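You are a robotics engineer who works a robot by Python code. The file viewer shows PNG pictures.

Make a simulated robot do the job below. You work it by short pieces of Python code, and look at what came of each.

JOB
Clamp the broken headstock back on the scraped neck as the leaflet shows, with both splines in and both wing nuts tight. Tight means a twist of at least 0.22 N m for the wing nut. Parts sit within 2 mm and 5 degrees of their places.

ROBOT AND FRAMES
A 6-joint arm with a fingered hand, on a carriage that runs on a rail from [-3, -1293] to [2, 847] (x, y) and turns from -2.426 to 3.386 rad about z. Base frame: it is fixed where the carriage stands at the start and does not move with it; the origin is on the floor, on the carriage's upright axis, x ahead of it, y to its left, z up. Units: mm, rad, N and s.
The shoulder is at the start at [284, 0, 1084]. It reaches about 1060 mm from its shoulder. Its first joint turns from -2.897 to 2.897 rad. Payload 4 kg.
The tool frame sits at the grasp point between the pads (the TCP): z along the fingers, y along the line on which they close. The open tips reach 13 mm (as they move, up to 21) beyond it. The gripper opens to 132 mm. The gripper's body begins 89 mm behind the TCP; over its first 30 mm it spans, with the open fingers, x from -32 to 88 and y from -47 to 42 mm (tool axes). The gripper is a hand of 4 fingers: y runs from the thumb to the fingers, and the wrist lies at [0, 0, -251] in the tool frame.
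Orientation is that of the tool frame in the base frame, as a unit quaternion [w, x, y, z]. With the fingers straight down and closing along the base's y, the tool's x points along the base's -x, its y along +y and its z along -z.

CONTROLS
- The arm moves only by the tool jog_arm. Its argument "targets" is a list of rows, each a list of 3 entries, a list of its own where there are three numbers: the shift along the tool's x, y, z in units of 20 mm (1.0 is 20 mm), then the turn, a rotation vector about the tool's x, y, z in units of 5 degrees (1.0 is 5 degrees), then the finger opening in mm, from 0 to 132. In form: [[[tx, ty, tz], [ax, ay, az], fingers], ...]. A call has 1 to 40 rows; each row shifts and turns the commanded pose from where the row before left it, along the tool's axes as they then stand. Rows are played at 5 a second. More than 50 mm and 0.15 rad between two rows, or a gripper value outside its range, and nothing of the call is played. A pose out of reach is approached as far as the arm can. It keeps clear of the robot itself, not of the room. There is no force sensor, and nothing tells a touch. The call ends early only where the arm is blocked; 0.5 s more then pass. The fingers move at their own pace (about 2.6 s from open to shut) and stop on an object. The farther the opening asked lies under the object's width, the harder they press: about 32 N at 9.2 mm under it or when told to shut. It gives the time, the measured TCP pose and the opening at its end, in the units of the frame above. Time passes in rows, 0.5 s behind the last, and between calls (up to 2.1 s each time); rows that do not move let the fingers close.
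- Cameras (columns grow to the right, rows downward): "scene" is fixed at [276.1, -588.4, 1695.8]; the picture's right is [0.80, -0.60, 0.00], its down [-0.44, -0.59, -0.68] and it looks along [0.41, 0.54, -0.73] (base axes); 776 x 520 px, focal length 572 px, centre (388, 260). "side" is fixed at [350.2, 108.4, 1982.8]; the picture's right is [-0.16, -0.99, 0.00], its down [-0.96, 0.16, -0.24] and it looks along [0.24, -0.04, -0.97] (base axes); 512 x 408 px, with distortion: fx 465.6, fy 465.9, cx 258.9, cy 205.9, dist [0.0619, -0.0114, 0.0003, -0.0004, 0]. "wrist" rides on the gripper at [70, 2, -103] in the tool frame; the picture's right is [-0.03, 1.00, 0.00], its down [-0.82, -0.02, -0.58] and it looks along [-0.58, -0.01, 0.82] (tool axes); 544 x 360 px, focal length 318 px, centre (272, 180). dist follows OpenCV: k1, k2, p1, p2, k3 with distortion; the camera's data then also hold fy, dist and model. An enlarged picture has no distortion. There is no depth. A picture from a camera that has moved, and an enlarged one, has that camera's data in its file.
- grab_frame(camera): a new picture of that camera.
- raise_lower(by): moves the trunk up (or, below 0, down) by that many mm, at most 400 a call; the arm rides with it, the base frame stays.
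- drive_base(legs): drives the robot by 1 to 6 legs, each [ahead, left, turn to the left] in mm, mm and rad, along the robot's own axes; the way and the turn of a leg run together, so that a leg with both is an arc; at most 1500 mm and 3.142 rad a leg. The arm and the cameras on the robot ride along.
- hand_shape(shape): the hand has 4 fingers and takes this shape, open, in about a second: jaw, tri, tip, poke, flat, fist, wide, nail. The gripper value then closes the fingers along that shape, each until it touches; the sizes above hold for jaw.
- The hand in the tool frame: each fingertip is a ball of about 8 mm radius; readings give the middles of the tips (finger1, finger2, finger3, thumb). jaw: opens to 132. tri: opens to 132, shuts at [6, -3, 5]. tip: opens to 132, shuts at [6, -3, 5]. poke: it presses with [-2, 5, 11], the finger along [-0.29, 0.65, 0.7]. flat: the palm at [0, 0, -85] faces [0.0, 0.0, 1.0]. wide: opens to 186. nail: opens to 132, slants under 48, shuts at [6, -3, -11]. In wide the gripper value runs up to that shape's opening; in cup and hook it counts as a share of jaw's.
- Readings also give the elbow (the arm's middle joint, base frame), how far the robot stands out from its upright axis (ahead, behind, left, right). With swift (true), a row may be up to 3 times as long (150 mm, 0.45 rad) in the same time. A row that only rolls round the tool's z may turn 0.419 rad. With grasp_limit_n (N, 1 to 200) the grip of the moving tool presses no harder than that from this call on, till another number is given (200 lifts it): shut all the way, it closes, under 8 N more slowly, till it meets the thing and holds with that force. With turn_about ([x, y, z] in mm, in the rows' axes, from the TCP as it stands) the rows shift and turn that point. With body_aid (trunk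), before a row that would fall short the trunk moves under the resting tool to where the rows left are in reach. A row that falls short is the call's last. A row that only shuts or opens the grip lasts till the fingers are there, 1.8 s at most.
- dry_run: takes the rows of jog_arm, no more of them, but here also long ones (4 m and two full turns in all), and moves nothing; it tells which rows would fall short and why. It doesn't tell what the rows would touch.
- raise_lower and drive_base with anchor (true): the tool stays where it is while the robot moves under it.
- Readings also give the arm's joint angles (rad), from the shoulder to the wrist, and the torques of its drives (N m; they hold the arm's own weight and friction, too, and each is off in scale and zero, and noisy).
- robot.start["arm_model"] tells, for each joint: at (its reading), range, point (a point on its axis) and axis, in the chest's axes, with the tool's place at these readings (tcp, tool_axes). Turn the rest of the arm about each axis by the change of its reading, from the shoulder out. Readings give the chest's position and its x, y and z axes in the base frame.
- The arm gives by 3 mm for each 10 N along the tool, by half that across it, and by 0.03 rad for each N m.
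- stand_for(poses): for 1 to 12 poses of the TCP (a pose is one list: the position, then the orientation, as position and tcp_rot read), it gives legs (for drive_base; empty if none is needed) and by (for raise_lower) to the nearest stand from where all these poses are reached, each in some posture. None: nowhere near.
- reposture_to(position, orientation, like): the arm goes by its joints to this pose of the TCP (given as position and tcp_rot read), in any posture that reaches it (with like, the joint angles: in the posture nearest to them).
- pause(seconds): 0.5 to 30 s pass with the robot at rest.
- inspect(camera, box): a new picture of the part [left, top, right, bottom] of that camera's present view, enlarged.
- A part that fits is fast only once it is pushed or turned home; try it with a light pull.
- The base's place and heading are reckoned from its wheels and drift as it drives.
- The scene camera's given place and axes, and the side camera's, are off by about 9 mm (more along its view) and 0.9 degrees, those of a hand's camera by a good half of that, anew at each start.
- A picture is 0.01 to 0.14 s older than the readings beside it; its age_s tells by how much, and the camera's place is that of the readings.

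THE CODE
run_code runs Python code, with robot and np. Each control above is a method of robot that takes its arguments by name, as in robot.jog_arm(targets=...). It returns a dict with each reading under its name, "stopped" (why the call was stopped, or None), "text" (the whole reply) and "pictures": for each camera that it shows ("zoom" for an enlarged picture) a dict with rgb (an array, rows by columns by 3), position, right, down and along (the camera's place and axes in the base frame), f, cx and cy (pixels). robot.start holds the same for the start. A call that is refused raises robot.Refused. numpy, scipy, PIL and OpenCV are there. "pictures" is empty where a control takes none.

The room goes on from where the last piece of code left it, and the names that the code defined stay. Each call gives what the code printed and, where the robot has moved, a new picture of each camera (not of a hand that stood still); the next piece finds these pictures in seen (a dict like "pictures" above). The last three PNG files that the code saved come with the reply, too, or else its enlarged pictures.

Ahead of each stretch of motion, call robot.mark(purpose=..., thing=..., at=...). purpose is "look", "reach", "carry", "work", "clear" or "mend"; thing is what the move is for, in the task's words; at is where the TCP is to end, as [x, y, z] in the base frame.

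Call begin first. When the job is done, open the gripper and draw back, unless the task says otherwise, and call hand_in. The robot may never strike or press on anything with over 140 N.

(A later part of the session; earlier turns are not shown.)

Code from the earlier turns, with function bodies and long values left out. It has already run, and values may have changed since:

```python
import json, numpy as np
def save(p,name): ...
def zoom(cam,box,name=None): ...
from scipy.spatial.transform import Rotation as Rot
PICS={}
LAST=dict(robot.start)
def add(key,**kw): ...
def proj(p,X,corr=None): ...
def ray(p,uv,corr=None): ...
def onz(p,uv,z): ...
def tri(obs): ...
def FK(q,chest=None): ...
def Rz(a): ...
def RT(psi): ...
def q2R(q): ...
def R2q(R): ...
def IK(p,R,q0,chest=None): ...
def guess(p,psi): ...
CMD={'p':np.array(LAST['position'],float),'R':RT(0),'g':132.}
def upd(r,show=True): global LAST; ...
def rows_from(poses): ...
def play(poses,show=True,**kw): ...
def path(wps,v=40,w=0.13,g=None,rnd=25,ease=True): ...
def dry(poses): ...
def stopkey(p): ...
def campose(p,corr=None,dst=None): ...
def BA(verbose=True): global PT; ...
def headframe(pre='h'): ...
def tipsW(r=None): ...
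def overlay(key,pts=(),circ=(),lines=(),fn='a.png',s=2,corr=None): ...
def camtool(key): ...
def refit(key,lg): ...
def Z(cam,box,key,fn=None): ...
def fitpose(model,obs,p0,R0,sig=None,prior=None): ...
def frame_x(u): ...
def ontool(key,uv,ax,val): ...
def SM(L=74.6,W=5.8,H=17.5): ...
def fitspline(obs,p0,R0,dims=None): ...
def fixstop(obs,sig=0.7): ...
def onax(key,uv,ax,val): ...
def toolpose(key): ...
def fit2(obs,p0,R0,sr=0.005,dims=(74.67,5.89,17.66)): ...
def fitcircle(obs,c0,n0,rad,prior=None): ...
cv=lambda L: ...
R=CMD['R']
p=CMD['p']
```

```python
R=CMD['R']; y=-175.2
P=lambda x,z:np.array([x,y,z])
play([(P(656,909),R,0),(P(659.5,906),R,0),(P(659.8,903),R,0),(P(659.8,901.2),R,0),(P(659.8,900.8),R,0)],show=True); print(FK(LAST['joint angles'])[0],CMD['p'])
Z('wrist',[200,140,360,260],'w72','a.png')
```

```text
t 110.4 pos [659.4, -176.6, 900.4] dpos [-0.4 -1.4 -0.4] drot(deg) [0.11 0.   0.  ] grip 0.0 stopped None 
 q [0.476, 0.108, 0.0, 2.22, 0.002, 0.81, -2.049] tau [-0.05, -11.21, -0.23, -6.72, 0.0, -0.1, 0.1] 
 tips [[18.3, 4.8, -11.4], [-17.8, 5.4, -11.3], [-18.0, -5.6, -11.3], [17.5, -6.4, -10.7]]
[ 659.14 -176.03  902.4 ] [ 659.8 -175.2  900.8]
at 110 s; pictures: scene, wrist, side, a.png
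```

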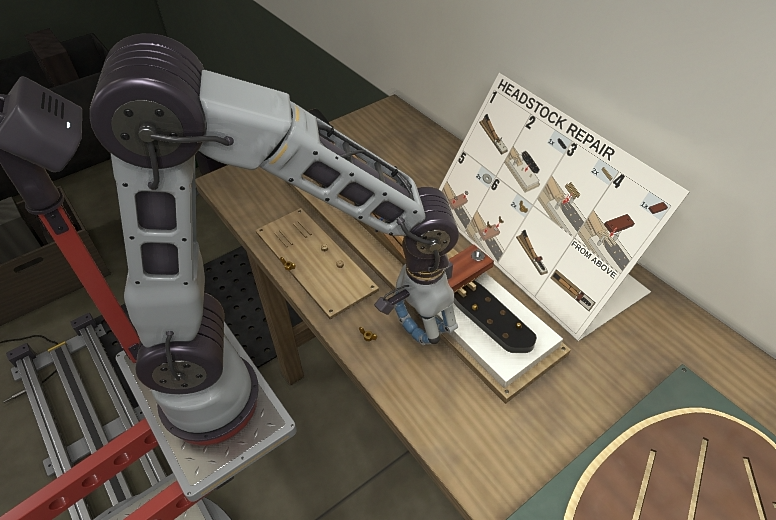

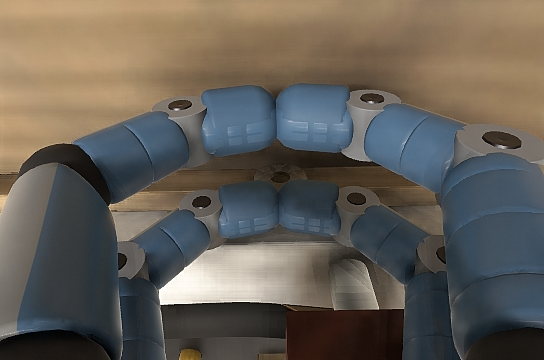

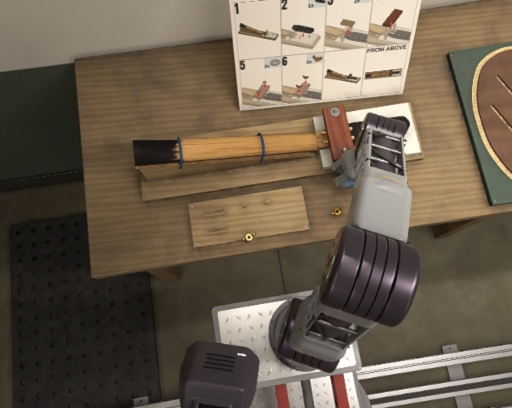

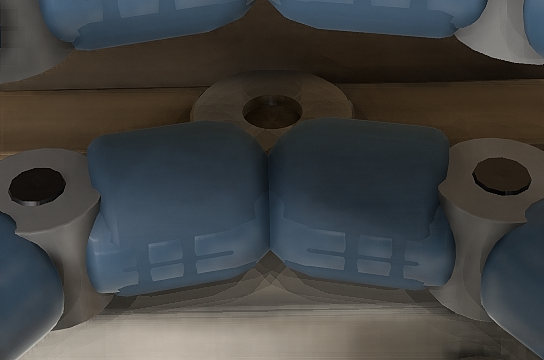

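```python
play([(P(658,901),R,0),(P(655.5,901),R,0),(P(652.5,901),R,0),(P(649.5,901),R,0),(P(647,902),R,0),(P(646,904),R,34),(P(646,904),R,34)]); print(FK(LAST['joint angles'])[0],CMD['p'])
Z('wrist',[200,110,360,230],'w73','a.png')
```

```text
t 112.3 pos [644.5, -176.9, 903.2] dpos [-1.5 -1.7 -0.8] drot(deg) [0.11 0.   0.  ] grip 30.0 stopped None 
 q [0.494, 0.08, 0.0, 2.251, 0.002, 0.808, -2.066] tau [0.06, -10.23, -0.27, -7.18, -0.09, 0.07, 0.09] 
 tips [[17.5, 25.2, -10.7], [-17.4, 25.6, -10.1], [-17.8, -25.6, -11.2], [18.1, -25.0, -9.9]]
[ 644.75 -176.2   903.73] [ 646.  -175.2  904. ]
at 112 s; pictures: scene, wrist, side, a.png
```

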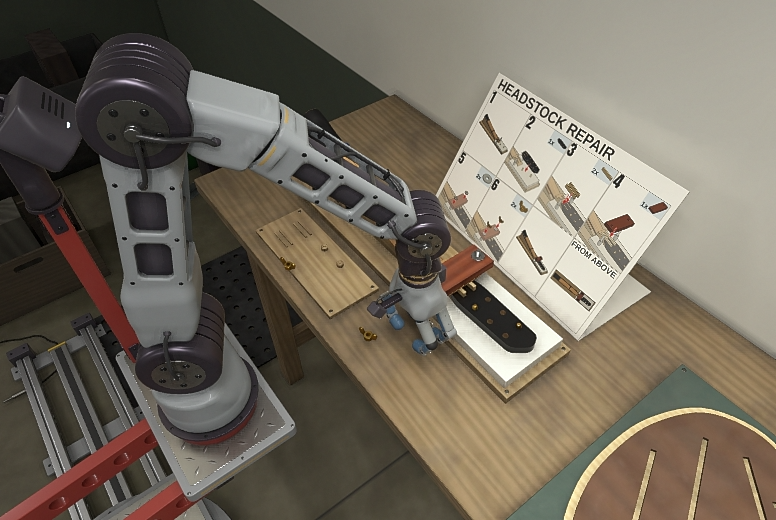

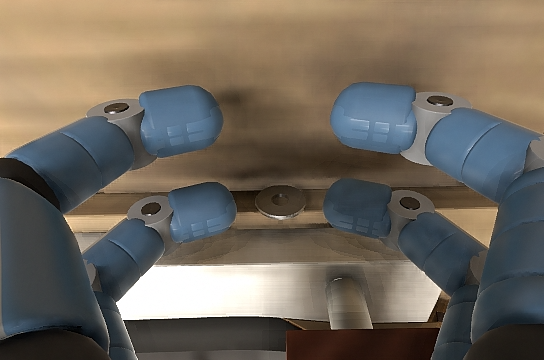

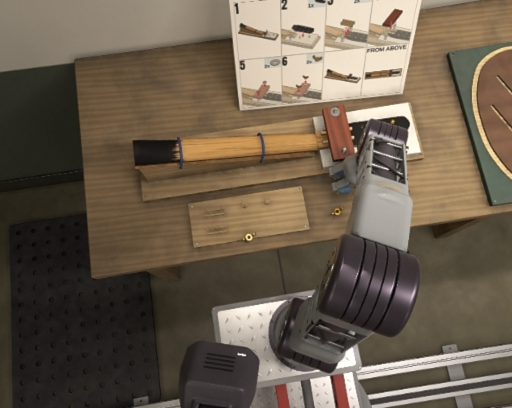

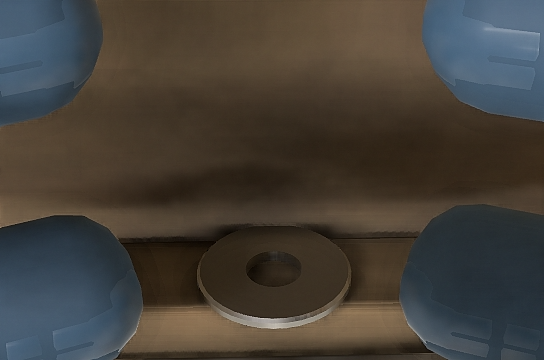

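```python
print('centre',onz('w73',(273.5,268),892),'top',onz('w73',(274,321),903.5),onz('w73',(274,328),903.5),'bottom',onz('w73',(274,225),880.4))
Rl=Rot.from_euler('y',-8,degrees=True).as_matrix()@RT(0)
B=lambda x,z,R=Rl:np.array([x,-175.2,z])-R@np.array([-18.2,0,-10.7])
Rm=Rot.from_euler('y',-4,degrees=True).as_matrix()@RT(0)
play([(B(671,914,Rm),Rm,28),(B(677,912),Rl,28),(B(678.3,908.5),Rl,28),(B(678.5,907.6),Rl,28)]); print(FK(LAST['joint angles'])[0],CMD['p'])
Z('wrist',[200,140,360,260],'w74','a.png')
```

```text
centre [ 676.82 -175.42  892.  ] top [ 677.35 -175.62  903.5 ] [ 678.73 -175.63  903.5 ] bottom [ 677.17 -175.07  880.4 ]
t 113.6 pos [661.9, -177.5, 894.4] dpos [-0.07 -2.3  -0.07] drot(deg) [-0.11  0.09 -0.01] grip 27.5 stopped None 
 q [0.513, 0.065, 0.0, 2.307, 0.108, 0.651, -2.168] tau [0.05, -10.39, -0.42, -7.1, 0.0, -0.17, 0.11] 
 tips [[17.8, 21.2, -10.2], [-18.3, 22.1, -11.0], [-17.4, -22.3, -11.4], [18.2, -22.2, -10.4]]
[ 661.18 -175.19  895.07] [ 661.97 -175.2   894.47]
at 114 s; pictures: scene, wrist, side, a.png
```

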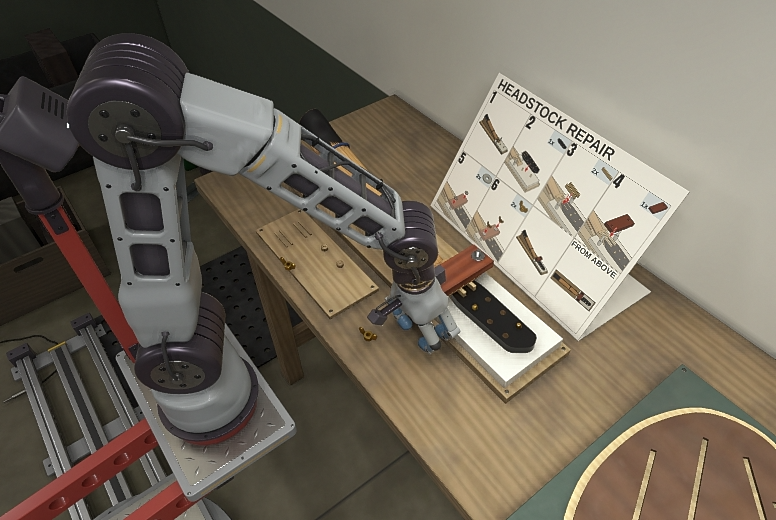

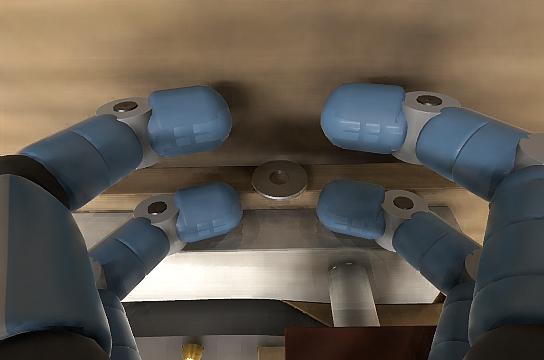

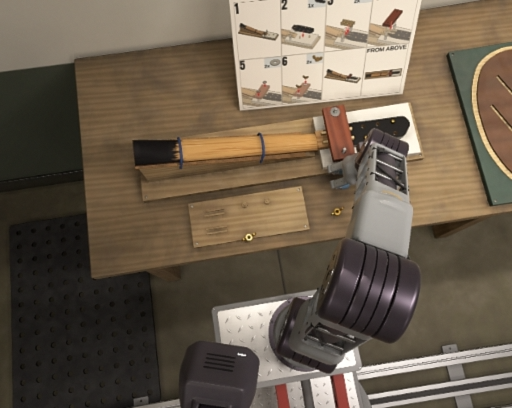

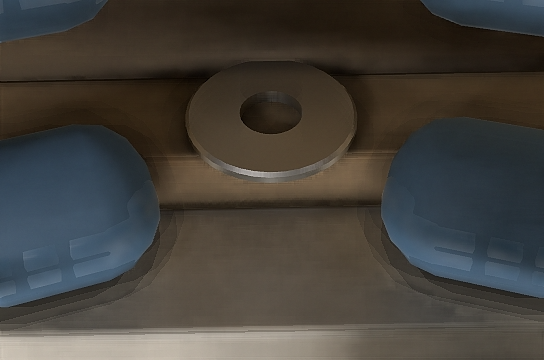

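```python
p=CMD['p']
play([(p,Rl,4),(p,Rl,4)],grasp_limit_n=3); print(FK(LAST['joint angles'])[0],CMD['p'])
Z('wrist',[200,140,360,260],'w75','a.png')
```

```text
t 115.6 pos [662.6, -175.5, 896.2] dpos [ 0.63 -0.3   1.73] drot(deg) [-0.11 -0.02 -0.01] grip 3.9 stopped None 
 q [0.515, 0.065, 0.0, 2.307, 0.11, 0.651, -2.168] tau [0.33, -9.96, -0.57, -6.79, 0.06, -0.12, 0.06] 
 tips [[17.0, 9.8, -11.2], [-18.4, 7.9, -11.6], [-17.1, -10.3, -9.5], [18.4, -9.9, -10.6]]
[ 660.9  -175.63  895.09] [ 661.97 -175.2   894.47]
at 116 s; pictures: scene, wrist, side, a.png
```

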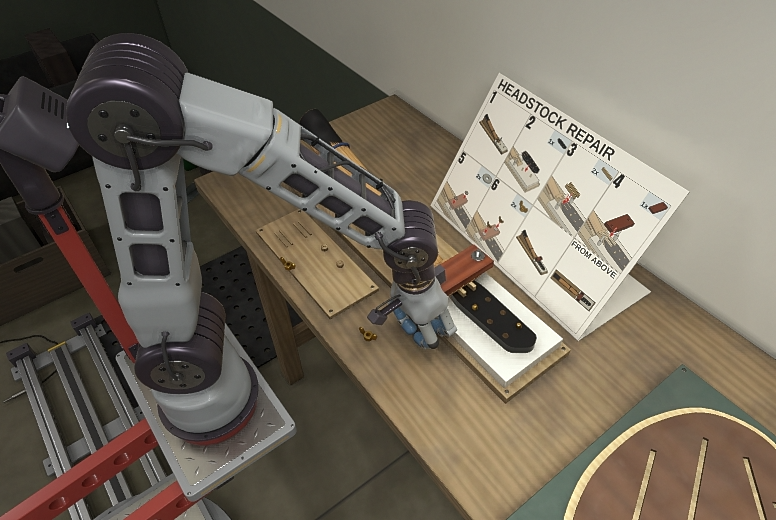

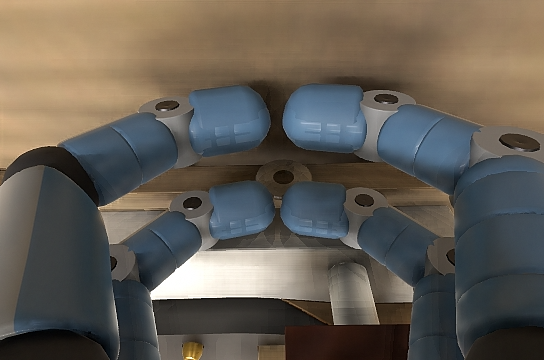

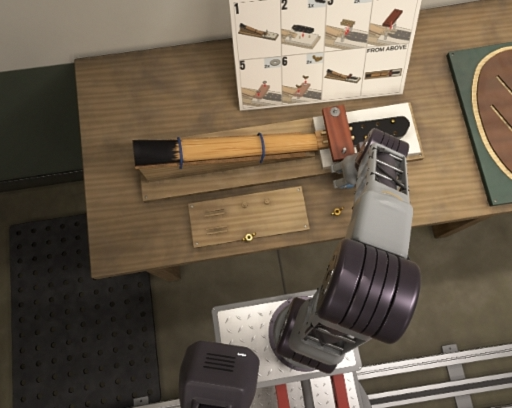

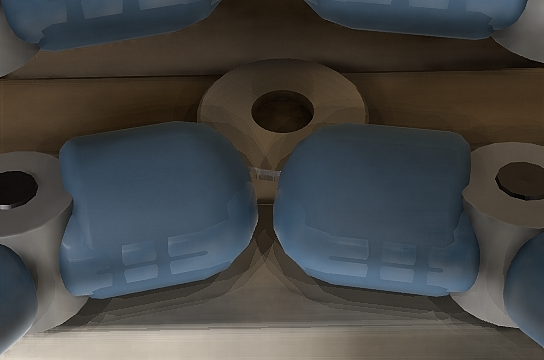

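```python
p=CMD['p']
play([(p+[-1.5,0,-0.3],Rl,4),(p+[-4,0,-0.5],Rl,4),(p+[-7,0,-0.9],Rl,4),(p+[-10,0,-1.6],Rl,4),(p+[-13,0,-2.2],Rl,4)]); print(FK(LAST['joint angles'])[0],CMD['p'])
Z('wrist',[200,120,360,240],'w76','a.png')
```

```text
t 117.0 pos [650.1, -177.0, 891.2] dpos [ 1.13 -1.8  -1.07] drot(deg) [-0.11  0.09 -0.01] grip 4.5 stopped None 
 q [0.532, 0.045, 0.0, 2.339, 0.115, 0.641, -2.192] tau [0.0, -9.58, -0.41, -7.75, -0.03, -0.06, 0.1] 
 tips [[17.0, 9.8, -11.2], [-18.1, 11.1, -10.2], [-18.2, -9.2, -11.2], [18.4, -9.9, -10.6]]
[ 648.05 -175.06  892.87] [ 648.97 -175.2   892.27]
at 117 s; pictures: scene, wrist, side, a.png
```

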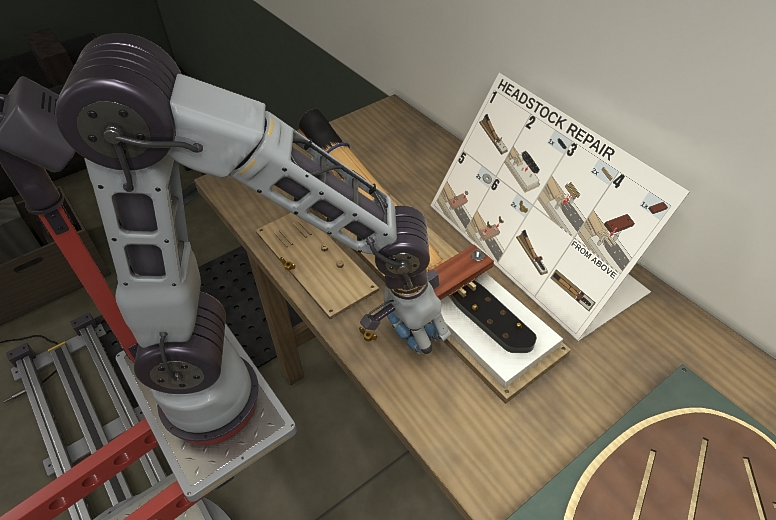

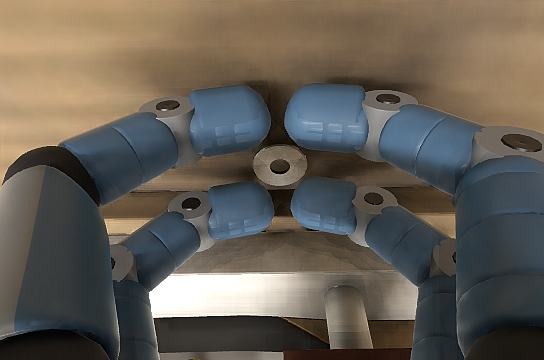

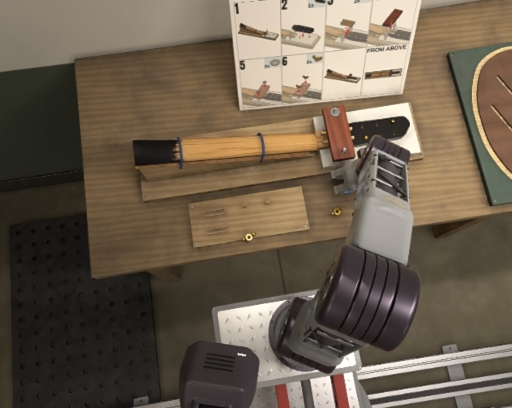

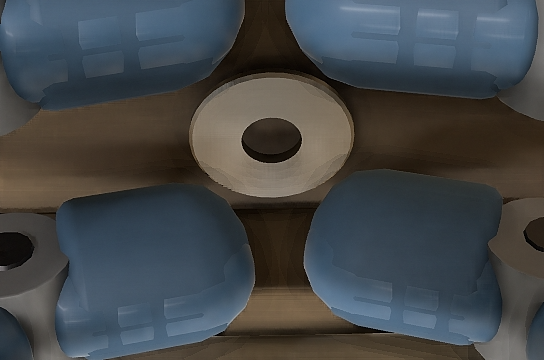

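```python
w=onz('w76',(272,140),882.3); print(w)
R=RT(0); t=np.array([w[0]-18.2+0.8,w[1]+0.2,0])
robot.mark(purpose='reach',thing='washer',at=[t[0],t[1],879])
play([(t+[0,0,893],Rm,34),(t+[0,0,890],R,34),(t+[0,0,887],R,34),(t+[0,0,883],R,34),(t+[0,0,880],R,34),(t+[0,0,878.8],R,34)]); print(FK(LAST['joint angles'])[0],CMD['p'])
Z('wrist',[200,130,360,250],'w77','a.png')
```

```text
[ 664.14 -174.28  882.3 ]
t 118.7 pos [645.5, -174.9, 879.3] dpos [-1.24 -0.82  0.5 ] drot(deg) [ 0.11 -0.23  0.  ] grip 32.9 stopped None 
 q [0.487, 0.122, 0.0, 2.283, 0.005, 0.733, -2.063] tau [0.48, -11.06, -0.18, -7.49, 0.04, -0.07, 0.05] 
 tips [[18.3, 24.9, -10.7], [-18.4, 25.3, -11.4], [-17.7, -25.6, -11.4], [18.5, -25.4, -10.8]]
[ 646.18 -173.45  878.71] [ 646.74 -174.08  878.8 ]
at 119 s; pictures: scene, wrist, side, a.png
```

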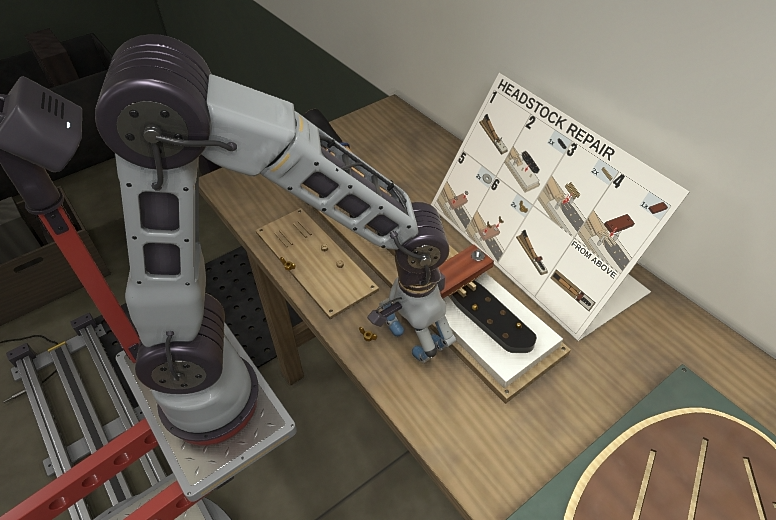

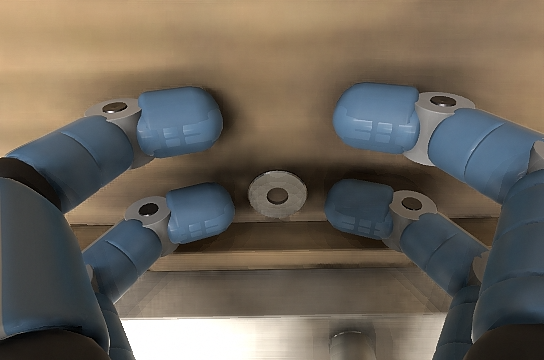

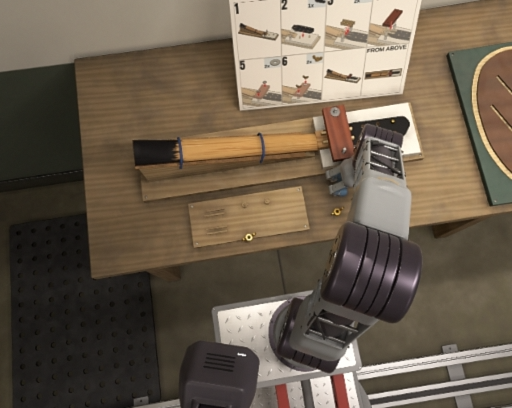

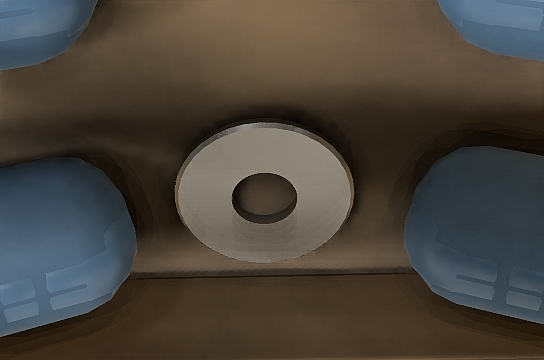

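```python
def washer_tool(key,l,r,c):
    zs=np.linspace(-8,4,241); dia=[np.linalg.norm(ontool(key,l,2,z)-ontool(key,r,2,z)) for z in zs]; z=zs[np.argmin(np.abs(np.array(dia)-D0))]; return ontool(key,c,2,z)
D0=np.linalg.norm(ontool('w61',(181,214),2,-2.7)-ontool('w61',(348.5,210),2,-2.7)); print(D0)
wt=washer_tool('w77',(176.5,197),(353,193),(264.5,198.5)); print(wt, ontool('w77',(264.5,198.5),2,-3.5))
```

```text
23.3187851762859
[-17.57  -0.61  -3.95] [-17.93  -0.61  -3.5 ]
at 119 s; pictures: none, as the robot has not moved
```

```python
R=CMD['R']; p=CMD['p']+[0,-0.3,-0.6]
play([(p,R,34),(p,R,0),(p,R,0)],grasp_limit_n=5)
robot.mark(purpose='carry',thing='washer',at=[686,-149,967])
play([(p+[0,0,z],R,0) for z in (4,11,19,27)]); print(FK(LAST['joint angles'])[0],CMD['p'])
Z('wrist',[220,150,340,240],'w78','a.png')
```

```text
t 120.9 pos [646.1, -175.6, 879.0] dpos [-0.64 -1.22  0.8 ] drot(deg) [ 0.   -0.34  0.11] grip 0.1 stopped None 
 q [0.489, 0.122, 0.0, 2.279, 0.005, 0.733, -2.063] tau [-0.04, -11.34, -0.25, -7.17, 0.01, 0.08, 0.08] 
 tips [[18.0, 3.6, -10.2], [-17.9, 5.7, -10.6], [-18.5, -6.3, -11.0], [17.5, -8.4, -11.8]]
t 122.2 pos [646.9, -176.4, 905.7] dpos [ 0.16 -2.02  0.5 ] drot(deg) [ 0.   -0.34  0.11] grip 0.1 stopped None 
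 q [0.49, 0.077, 0.0, 2.246, 0.005, 0.813, -2.065] tau [0.76, -10.11, -0.17, -7.62, 0.04, 0.05, 0.03] 
 tips [[18.0, 3.6, -10.2], [-17.9, 5.7, -10.6], [-18.5, -6.3, -11.0], [17.5, -8.4, -11.8]]
[ 646.89 -175.02  906.36] [ 646.74 -174.38  905.2 ]
at 122 s; pictures: scene, wrist, side, a.png
```

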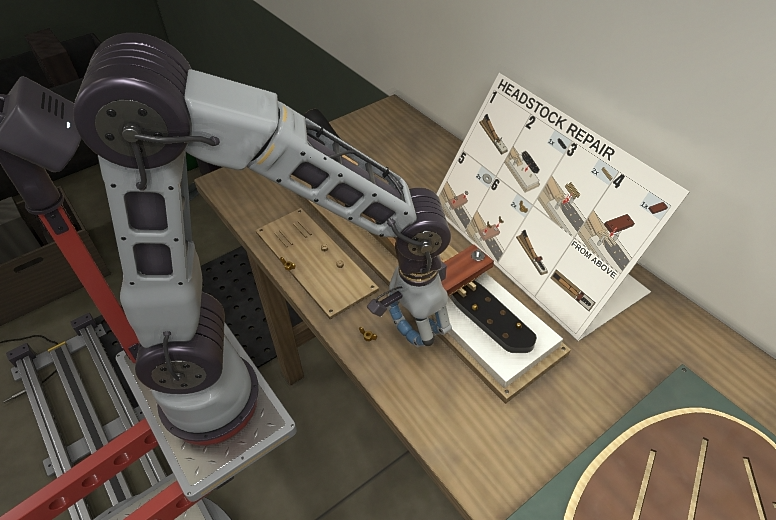

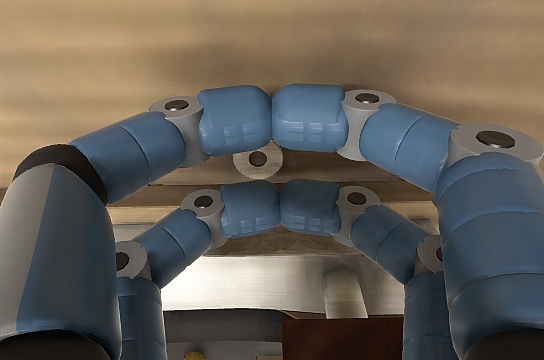

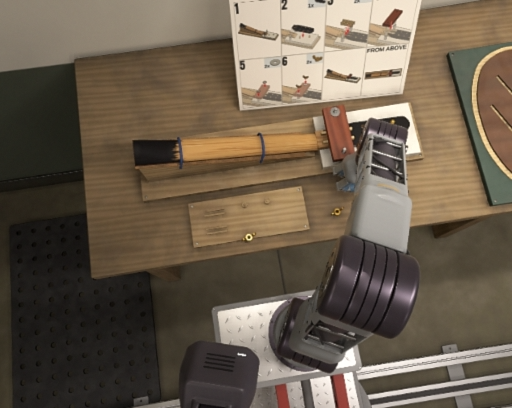

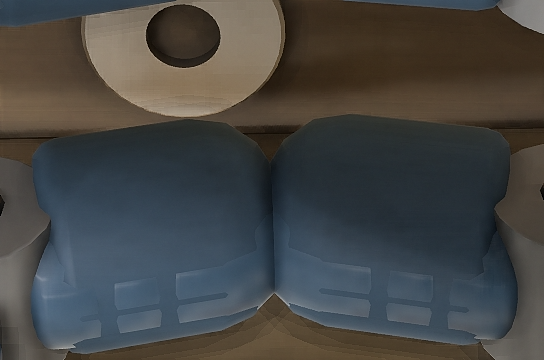

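```python
w=onz('w78',(183.5,37),882.3); print(w)
robot.mark(purpose='mend',thing='washer',at=[608,w[1],879])
Rp=Rot.from_euler('y',3,degrees=True).as_matrix()@RT(0)
B=lambda x,z,R=Rp:np.array([x,w[1],z])-R@np.array([-18.2,0,-11])
x0=w[0]+0.5
play([(B(x0,905),Rp,0),(B(x0,895),Rp,0),(B(x0,890.5),Rp,0),(B(x0,888.6),Rp,0)]); print(FK(LAST['joint angles'])[0],CMD['p'])
Z('wrist',[200,130,360,250],'w79','a.png')
```

```text
[ 664.63 -184.39  882.3 ]
t 123.3 pos [646.7, -185.9, 880.2] dpos [ 0.33 -1.51  1.63] drot(deg) [-0.11 -0.25  0.  ] grip 0.1 stopped None 
 q [0.496, 0.155, 0.0, 2.236, -0.033, 0.794, -2.044] tau [-0.2, -10.31, -0.26, -5.58, 0.08, -0.17, -0.03] 
 tips [[18.0, 3.6, -10.2], [-18.6, 5.9, -11.1], [-18.5, -6.3, -11.0], [17.5, -8.4, -11.8]]
[ 646.06 -184.95  879.85] [ 646.37 -184.39  878.57]
at 123 s; pictures: scene, wrist, side, a.png
```

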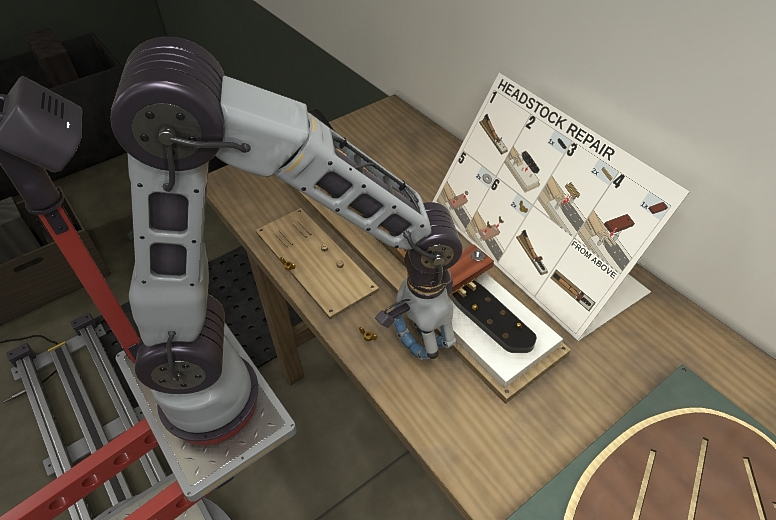

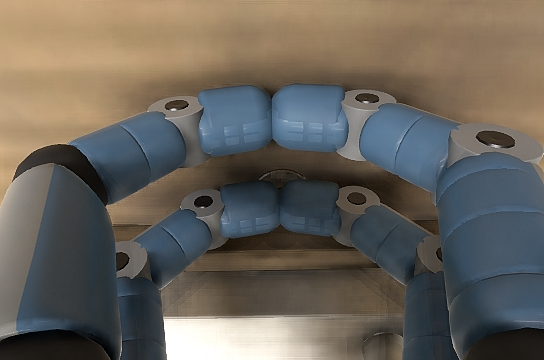

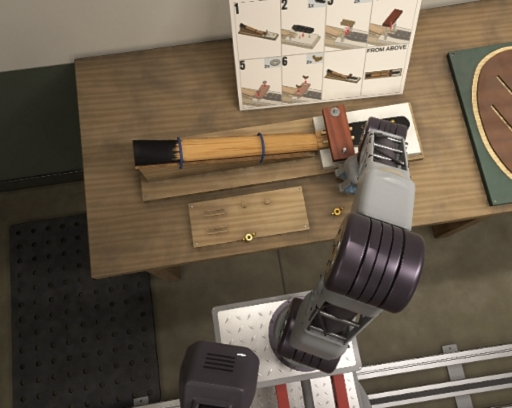

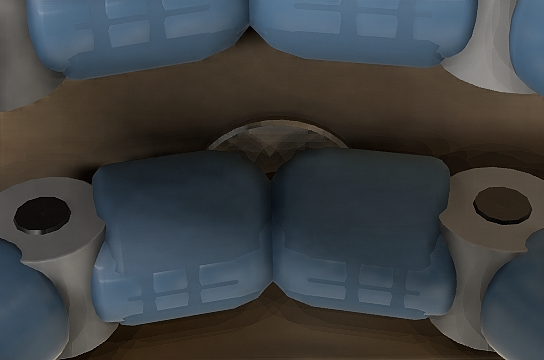

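```python
p=CMD['p']+[0,0,0.4]
play([(p+[-dx,0,0],Rp,0) for dx in (3,9,18,28,36,40)]+[(p+[-40,0,4],Rp,0),(p+[-37,0,11],Rp,34),(p+[-22,0,14],RT(0),34),(p+[-8,0,14],RT(0),34),(p+[-4,0,12],RT(0),34),(p+[-4,0,10],RT(0),34)]); print(FK(LAST['joint angles'])[0],CMD['p'])
Z('wrist',[170,20,390,170],'w80','a.png')
```

```text
t 126.1 pos [642.8, -184.2, 889.8] dpos [0.43 0.19 0.83] drot(deg) [ 0.   -0.23  0.  ] grip 33.3 stopped None 
 q [0.517, 0.106, 0.0, 2.264, 0.003, 0.768, -2.091] tau [0.62, -10.69, -0.52, -7.07, 0.06, -0.08, 0.07] 
 tips [[17.4, 24.9, -11.1], [-17.7, 24.5, -11.2], [-18.3, -25.0, -10.0], [18.8, -25.1, -10.7]]
[ 642.25 -184.56  890.15] [ 642.37 -184.39  888.97]
at 126 s; pictures: scene, wrist, side, a.png
```

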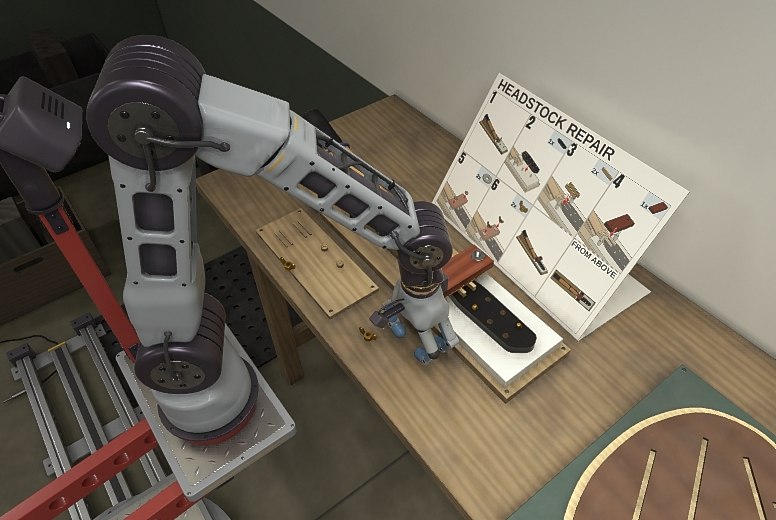

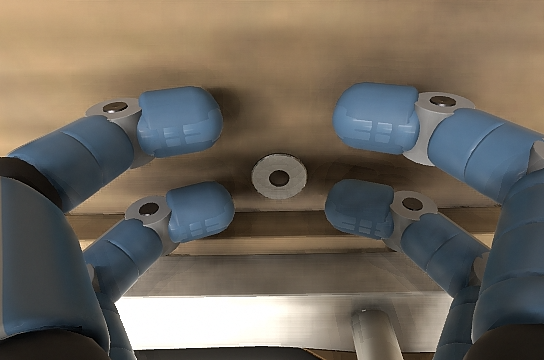

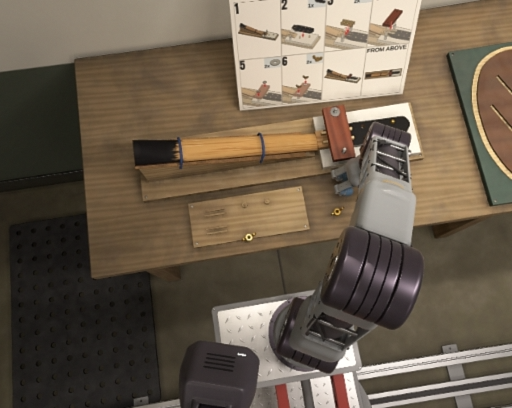

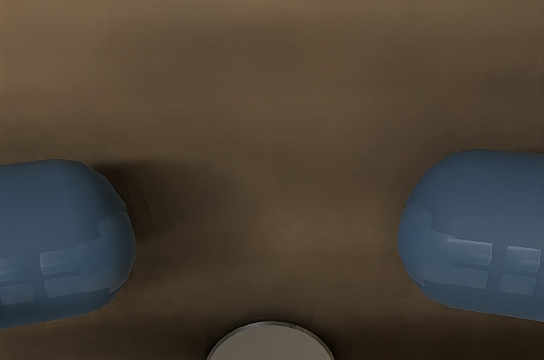

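```python
Z('wrist',[220,135,340,225],'w81')
w=onz('w81',proj('w81',onz(dict(PICS['w81']),(272,180),882.3)),882.3)
Z('wrist',[0,0,544,360],'w82'); w=onz('w82',(278.5,178),882.3); print(w)
robot.mark(purpose='reach',thing='washer',at=[w[0]-18,w[1],877])
B=lambda x,z,R=Rp:np.array([x,w[1],z])-R@np.array([-18.2,0,-11])
x0=w[0]+0.5
play([(B(x0,895),Rp,32),(B(x0,890),Rp,32),(B(x0,887.5),Rp,32),(B(x0,886.7),Rp,32)]); print(FK(LAST['joint angles'])[0],CMD['p'])
Z('wrist',[200,130,360,250],'w83','a.png')
```

```text
[ 659.41 -184.53  882.3 ]
t 127.1 pos [641.8, -185.9, 878.7] dpos [ 0.64 -1.37  2.03] drot(deg) [-0.11 -0.14  0.  ] grip 32.9 stopped None 
 q [0.501, 0.147, 0.0, 2.251, -0.037, 0.787, -2.046] tau [0.47, -10.95, 0.09, -6.23, 0.02, -0.1, 0.1] 
 tips [[17.5, 24.1, -10.7], [-19.1, 24.3, -10.9], [-18.1, -24.0, -11.2], [17.5, -24.8, -10.6]]
[ 640.39 -184.78  878.7 ] [ 641.16 -184.53  876.67]
at 127 s; pictures: scene, wrist, side, a.png
```

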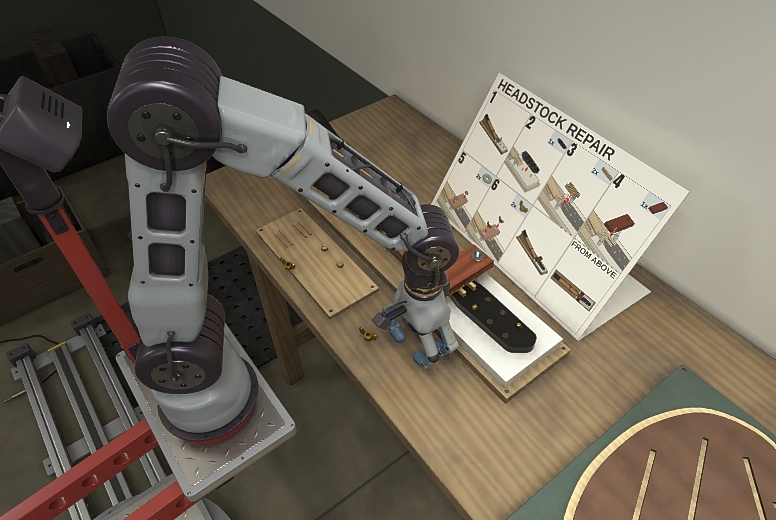

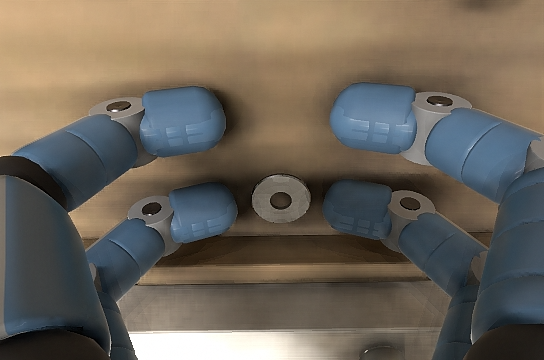

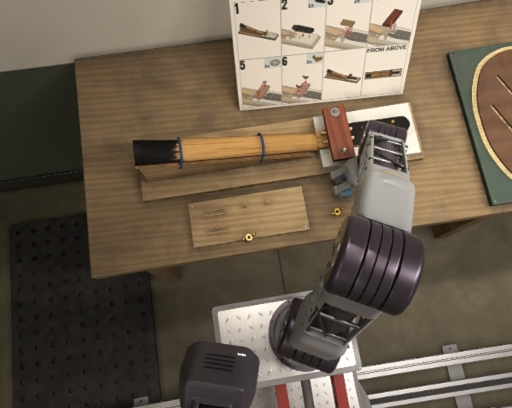

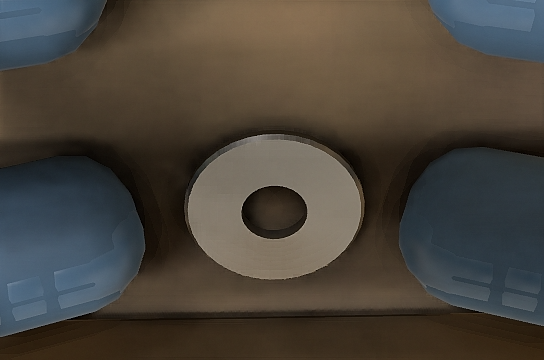

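```python
print(washer_tool('w83',(187,210),(363,205),(274.5,212.5)))
p=CMD['p']
play([(p,Rp,0),(p,Rp,0)],grasp_limit_n=5); print(FK(LAST['joint angles'])[0],CMD['p'])
Z('wrist',[200,130,360,250],'w84','a.png')
```

```text
[-19.43   0.68  -4.65]
t 132.5 pos [641.8, -186.0, 878.2] dpos [ 0.64 -1.47  1.53] drot(deg) [-0.11 -0.25  0.  ] grip 5.6 stopped None 
 q [0.503, 0.148, 0.0, 2.251, -0.035, 0.785, -2.049] tau [0.15, -10.57, -0.42, -6.19, -0.06, 0.02, 0.1] 
 tips [[17.9, 3.6, -10.3], [-18.3, 17.0, -10.3], [-18.9, -16.3, -11.1], [18.1, -8.5, -10.8]]
[ 640.55 -185.3   878.19] [ 641.16 -184.53  876.67]
at 133 s; pictures: scene, wrist, side, a.png
```

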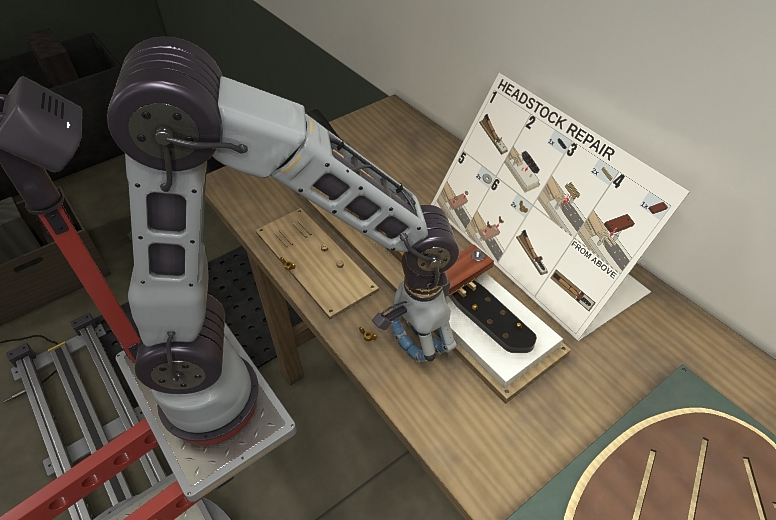

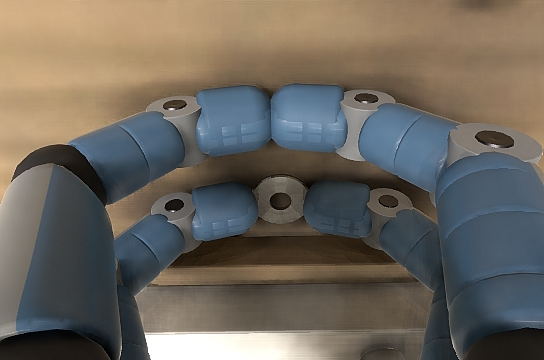

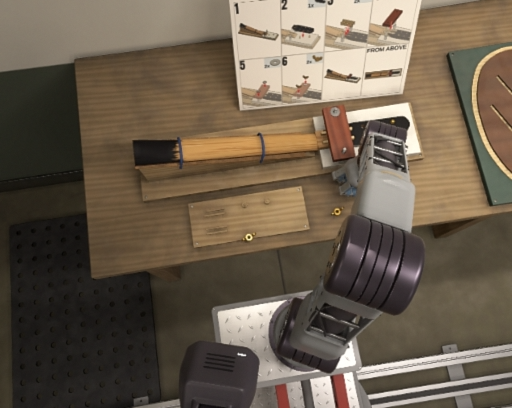

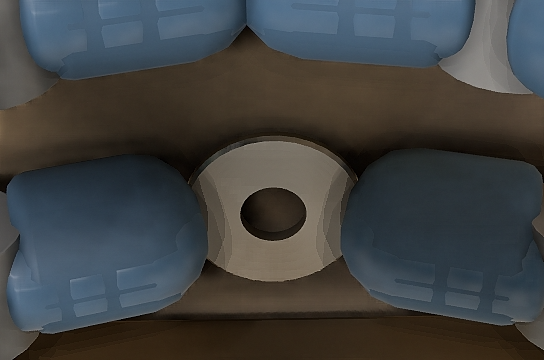

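```python
robot.mark(purpose='carry',thing='washer',at=[686,-149,967])
p=CMD['p']
play([(p+[0,0,z],Rp,0) for z in (3,8,15,23)]); print(FK(LAST['joint angles'])[0],CMD['p'])
Z('wrist',[200,130,360,250],'w85','a.png')
```

```text
t 133.8 pos [641.0, -186.8, 899.9] dpos [-0.16 -2.27  0.23] drot(deg) [-0.23 -0.02  0.01] grip 5.5 stopped None 
 q [0.504, 0.113, 0.0, 2.224, -0.035, 0.85, -2.053] tau [-0.23, -10.76, 0.02, -7.62, -0.04, 0.12, 0.09] 
 tips [[17.9, 3.6, -10.3], [-18.3, 17.0, -10.3], [-18.9, -16.3, -11.1], [18.1, -8.5, -10.8]]
[ 639.98 -185.8   899.61] [ 641.16 -184.53  899.67]
at 134 s; pictures: scene, wrist, side, a.png
```

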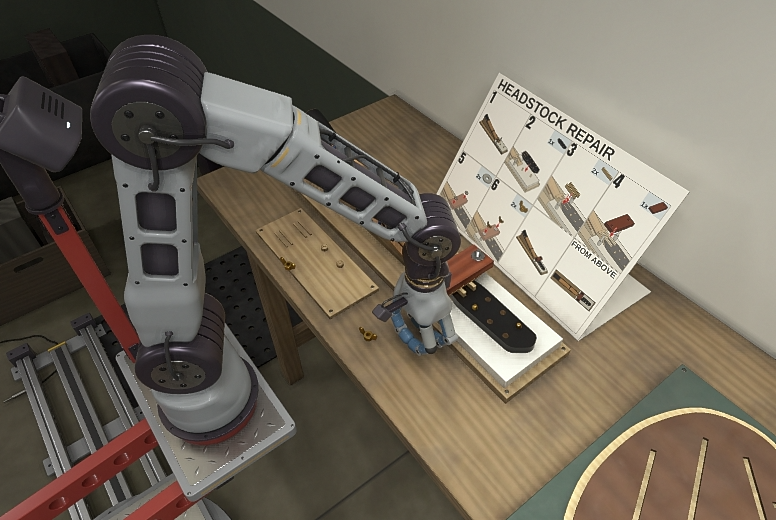

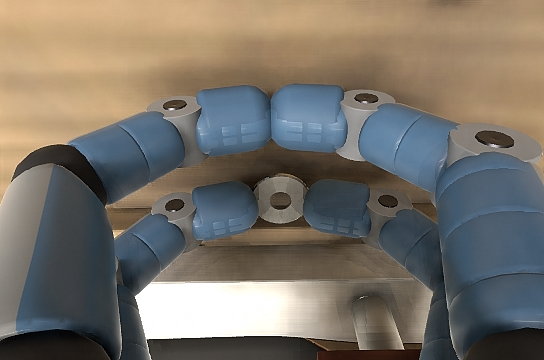

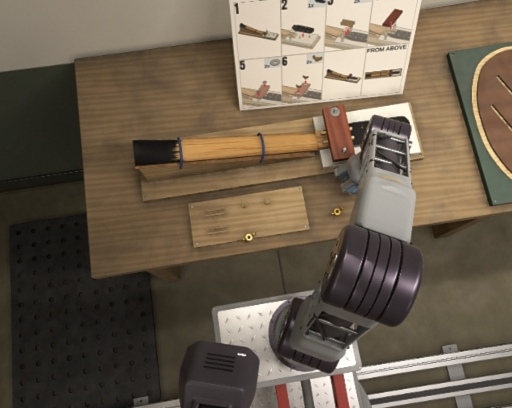

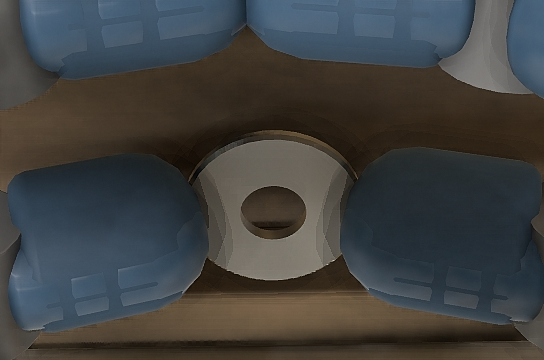

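```python
wt=ontool('w85',(273.5,212.5),2,-4.4); print(wt)
t=PT['stN']-Rp@wt+[0.4,0,5.5]; print(t)
ps=path([([642,-182,945],Rp),([650,-168,996],Rp),([t[0]-5,t[1]-2,1000],Rp),(t,Rp)],v=20,rnd=10,g=0)
print(len(ps)); dry(ps); play(ps); print(FK(LAST['joint angles'])[0],CMD['p'])
Z('wrist',[225,150,335,240],'w86','a.png');Z('scene',[405,255,465,305],'hand38','b.png')
```

```text
[-19.63   0.55  -4.4 ]
[ 684.51 -149.25  983.6 ]
10
every row is in reach
fingertips at the last pose, as now bent (base frame): [[667.0, -147.0, 996.0], [702.0, -134.0, 994.0], [703.0, -167.0, 994.0], [667.0, -159.0, 996.0]]
t 136.2 pos [682.5, -151.7, 983.4] dpos [-2.01 -2.45 -0.2 ] drot(deg) [-0.11  0.09  0.  ] grip 5.3 stopped None 
 q [0.377, 0.058, 0.0, 2.033, -0.023, 1.1, -1.937] tau [0.25, -11.03, 0.03, -8.2, 0.04, -0.05, 0.06] 
 tips [[17.9, 3.6, -10.3], [-18.3, 17.0, -10.3], [-18.9, -16.3, -11.1], [18.1, -8.5, -10.8]]
[ 683.18 -150.36  983.54] [ 684.51 -149.25  983.6 ]
at 136 s; pictures: scene, wrist, side, a.png, b.png
```

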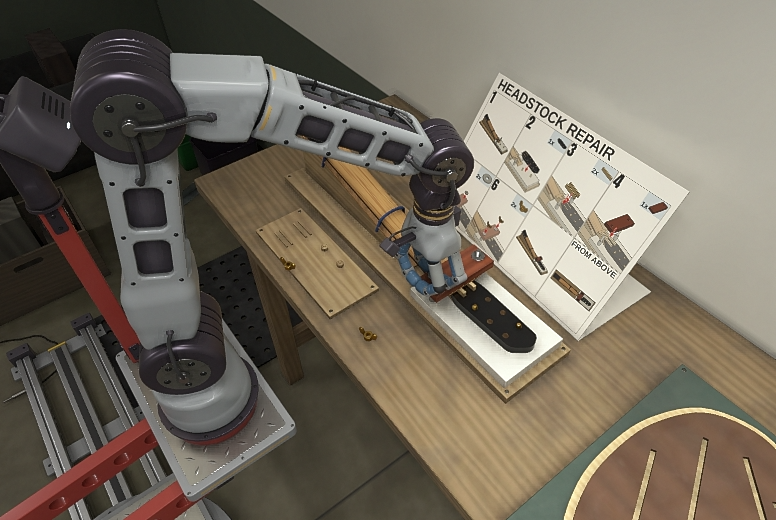

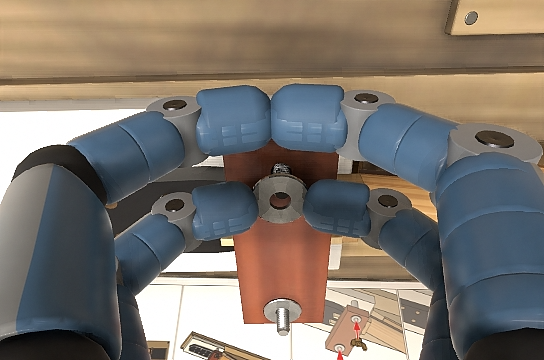

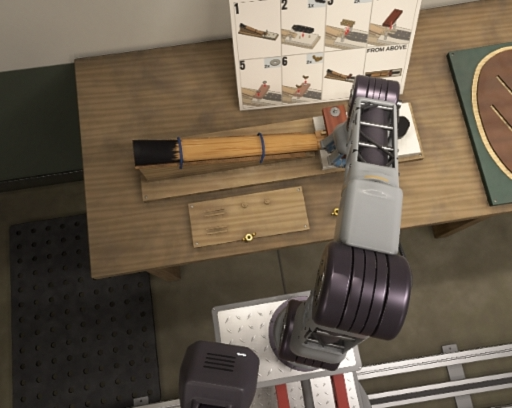

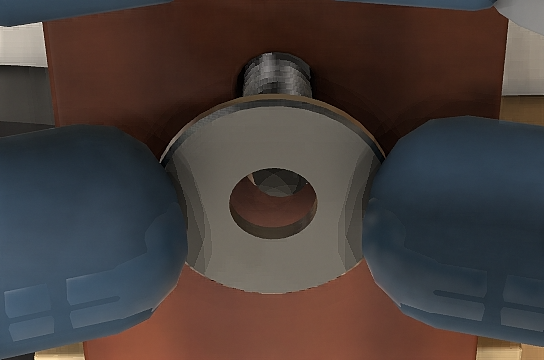

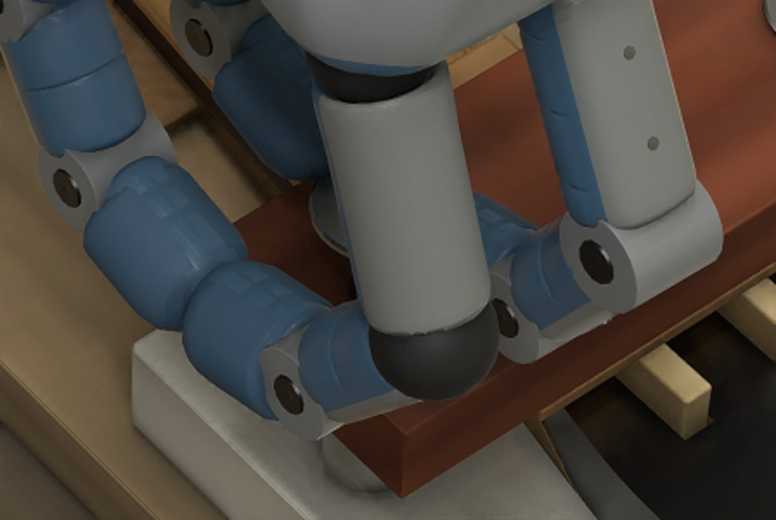

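```python
pp=PICS['w86']; W=pp['P']+pp['R']@ontool('w86',(273.5,203),2,-4.4); S=onz('w86',(278,197),981.45)-[3,0,0]; print(W,S,S-W)
e=(S-W); p=CMD['p']+np.array([e[0],e[1],0])*0.8
play([(p+[0,0,-1.5],Rp,0),(p+[0,0,-3.2],Rp,0)]); print(FK(LAST['joint angles'])[0],CMD['p'])
Z('wrist',[235,165,325,230],'w87','a.png')
```

```text
[ 702.98 -149.85  986.89] [ 703.2  -149.3   981.45] [ 0.22  0.55 -5.44]
t 137.0 pos [683.5, -151.2, 980.0] dpos [-1.19 -2.39 -0.4 ] drot(deg) [-0.12 -0.02 -0.11] grip 5.3 stopped None 
 q [0.375, 0.058, 0.0, 2.042, -0.023, 1.089, -1.936] tau [0.55, -11.24, -0.27, -8.71, -0.03, -0.01, 0.11] 
 tips [[17.9, 3.6, -10.3], [-18.3, 17.0, -10.3], [-18.9, -16.3, -11.1], [18.1, -8.5, -10.8]]
[ 682.78 -149.27  980.4 ] [ 684.69 -148.81  980.4 ]
at 137 s; pictures: scene, wrist, side, a.png
```

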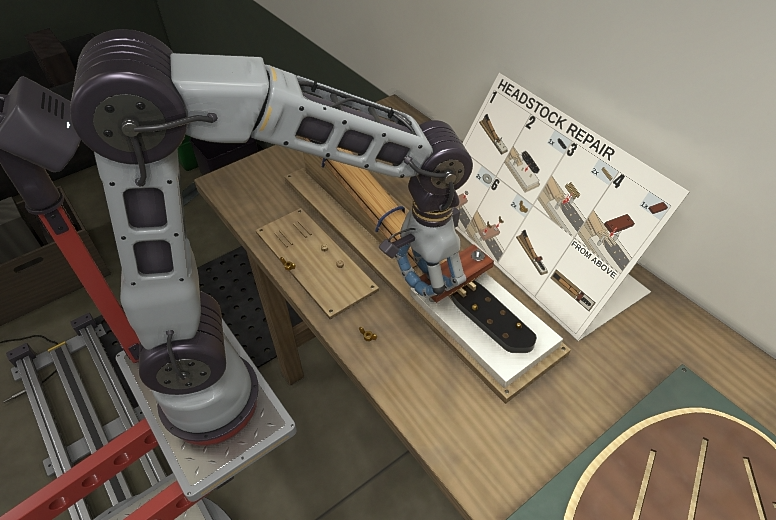

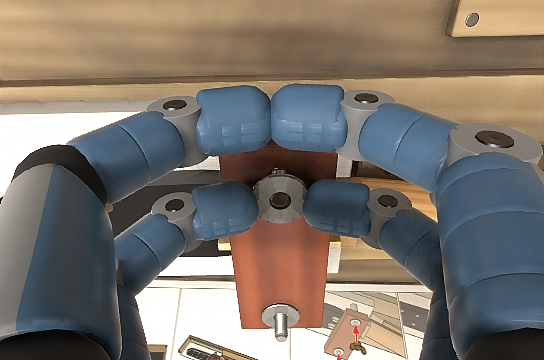

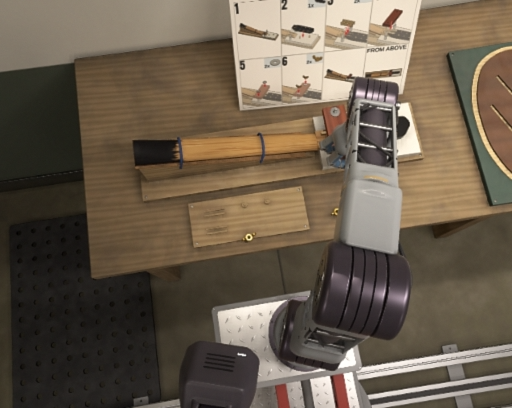

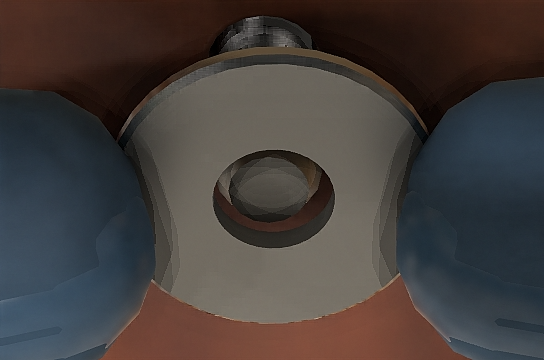

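```python
p=CMD['p']+[0.2,-0.2,0]
play([(p+[0,0,-z],Rp,0) for z in (1.5,3.5,7,11,14.6)]); print(FK(LAST['joint angles'])[0],CMD['p'])
Z('wrist',[225,150,335,240],'w88','a.png');Z('scene',[350,318,386,346],'n2s','b.png');Z('scene',[270,250,306,278],'n1s','c.png')
```

```text
t 138.4 pos [685.7, -151.6, 965.4] dpos [ 0.81 -2.59 -0.4 ] drot(deg) [-0.11 -0.02  0.  ] grip 5.4 stopped None 
 q [0.375, 0.075, 0.0, 2.063, -0.023, 1.051, -1.936] tau [0.69, -10.59, -0.48, -7.55, -0.48, 0.41, 0.14] 
 tips [[17.9, 3.6, -10.3], [-18.3, 17.0, -10.3], [-18.9, -16.3, -11.1], [18.1, -8.5, -10.8]]
[ 683.75 -149.54  966.26] [ 684.89 -149.01  965.8 ]
at 138 s; pictures: scene, wrist, side, a.png, b.png, c.png
```

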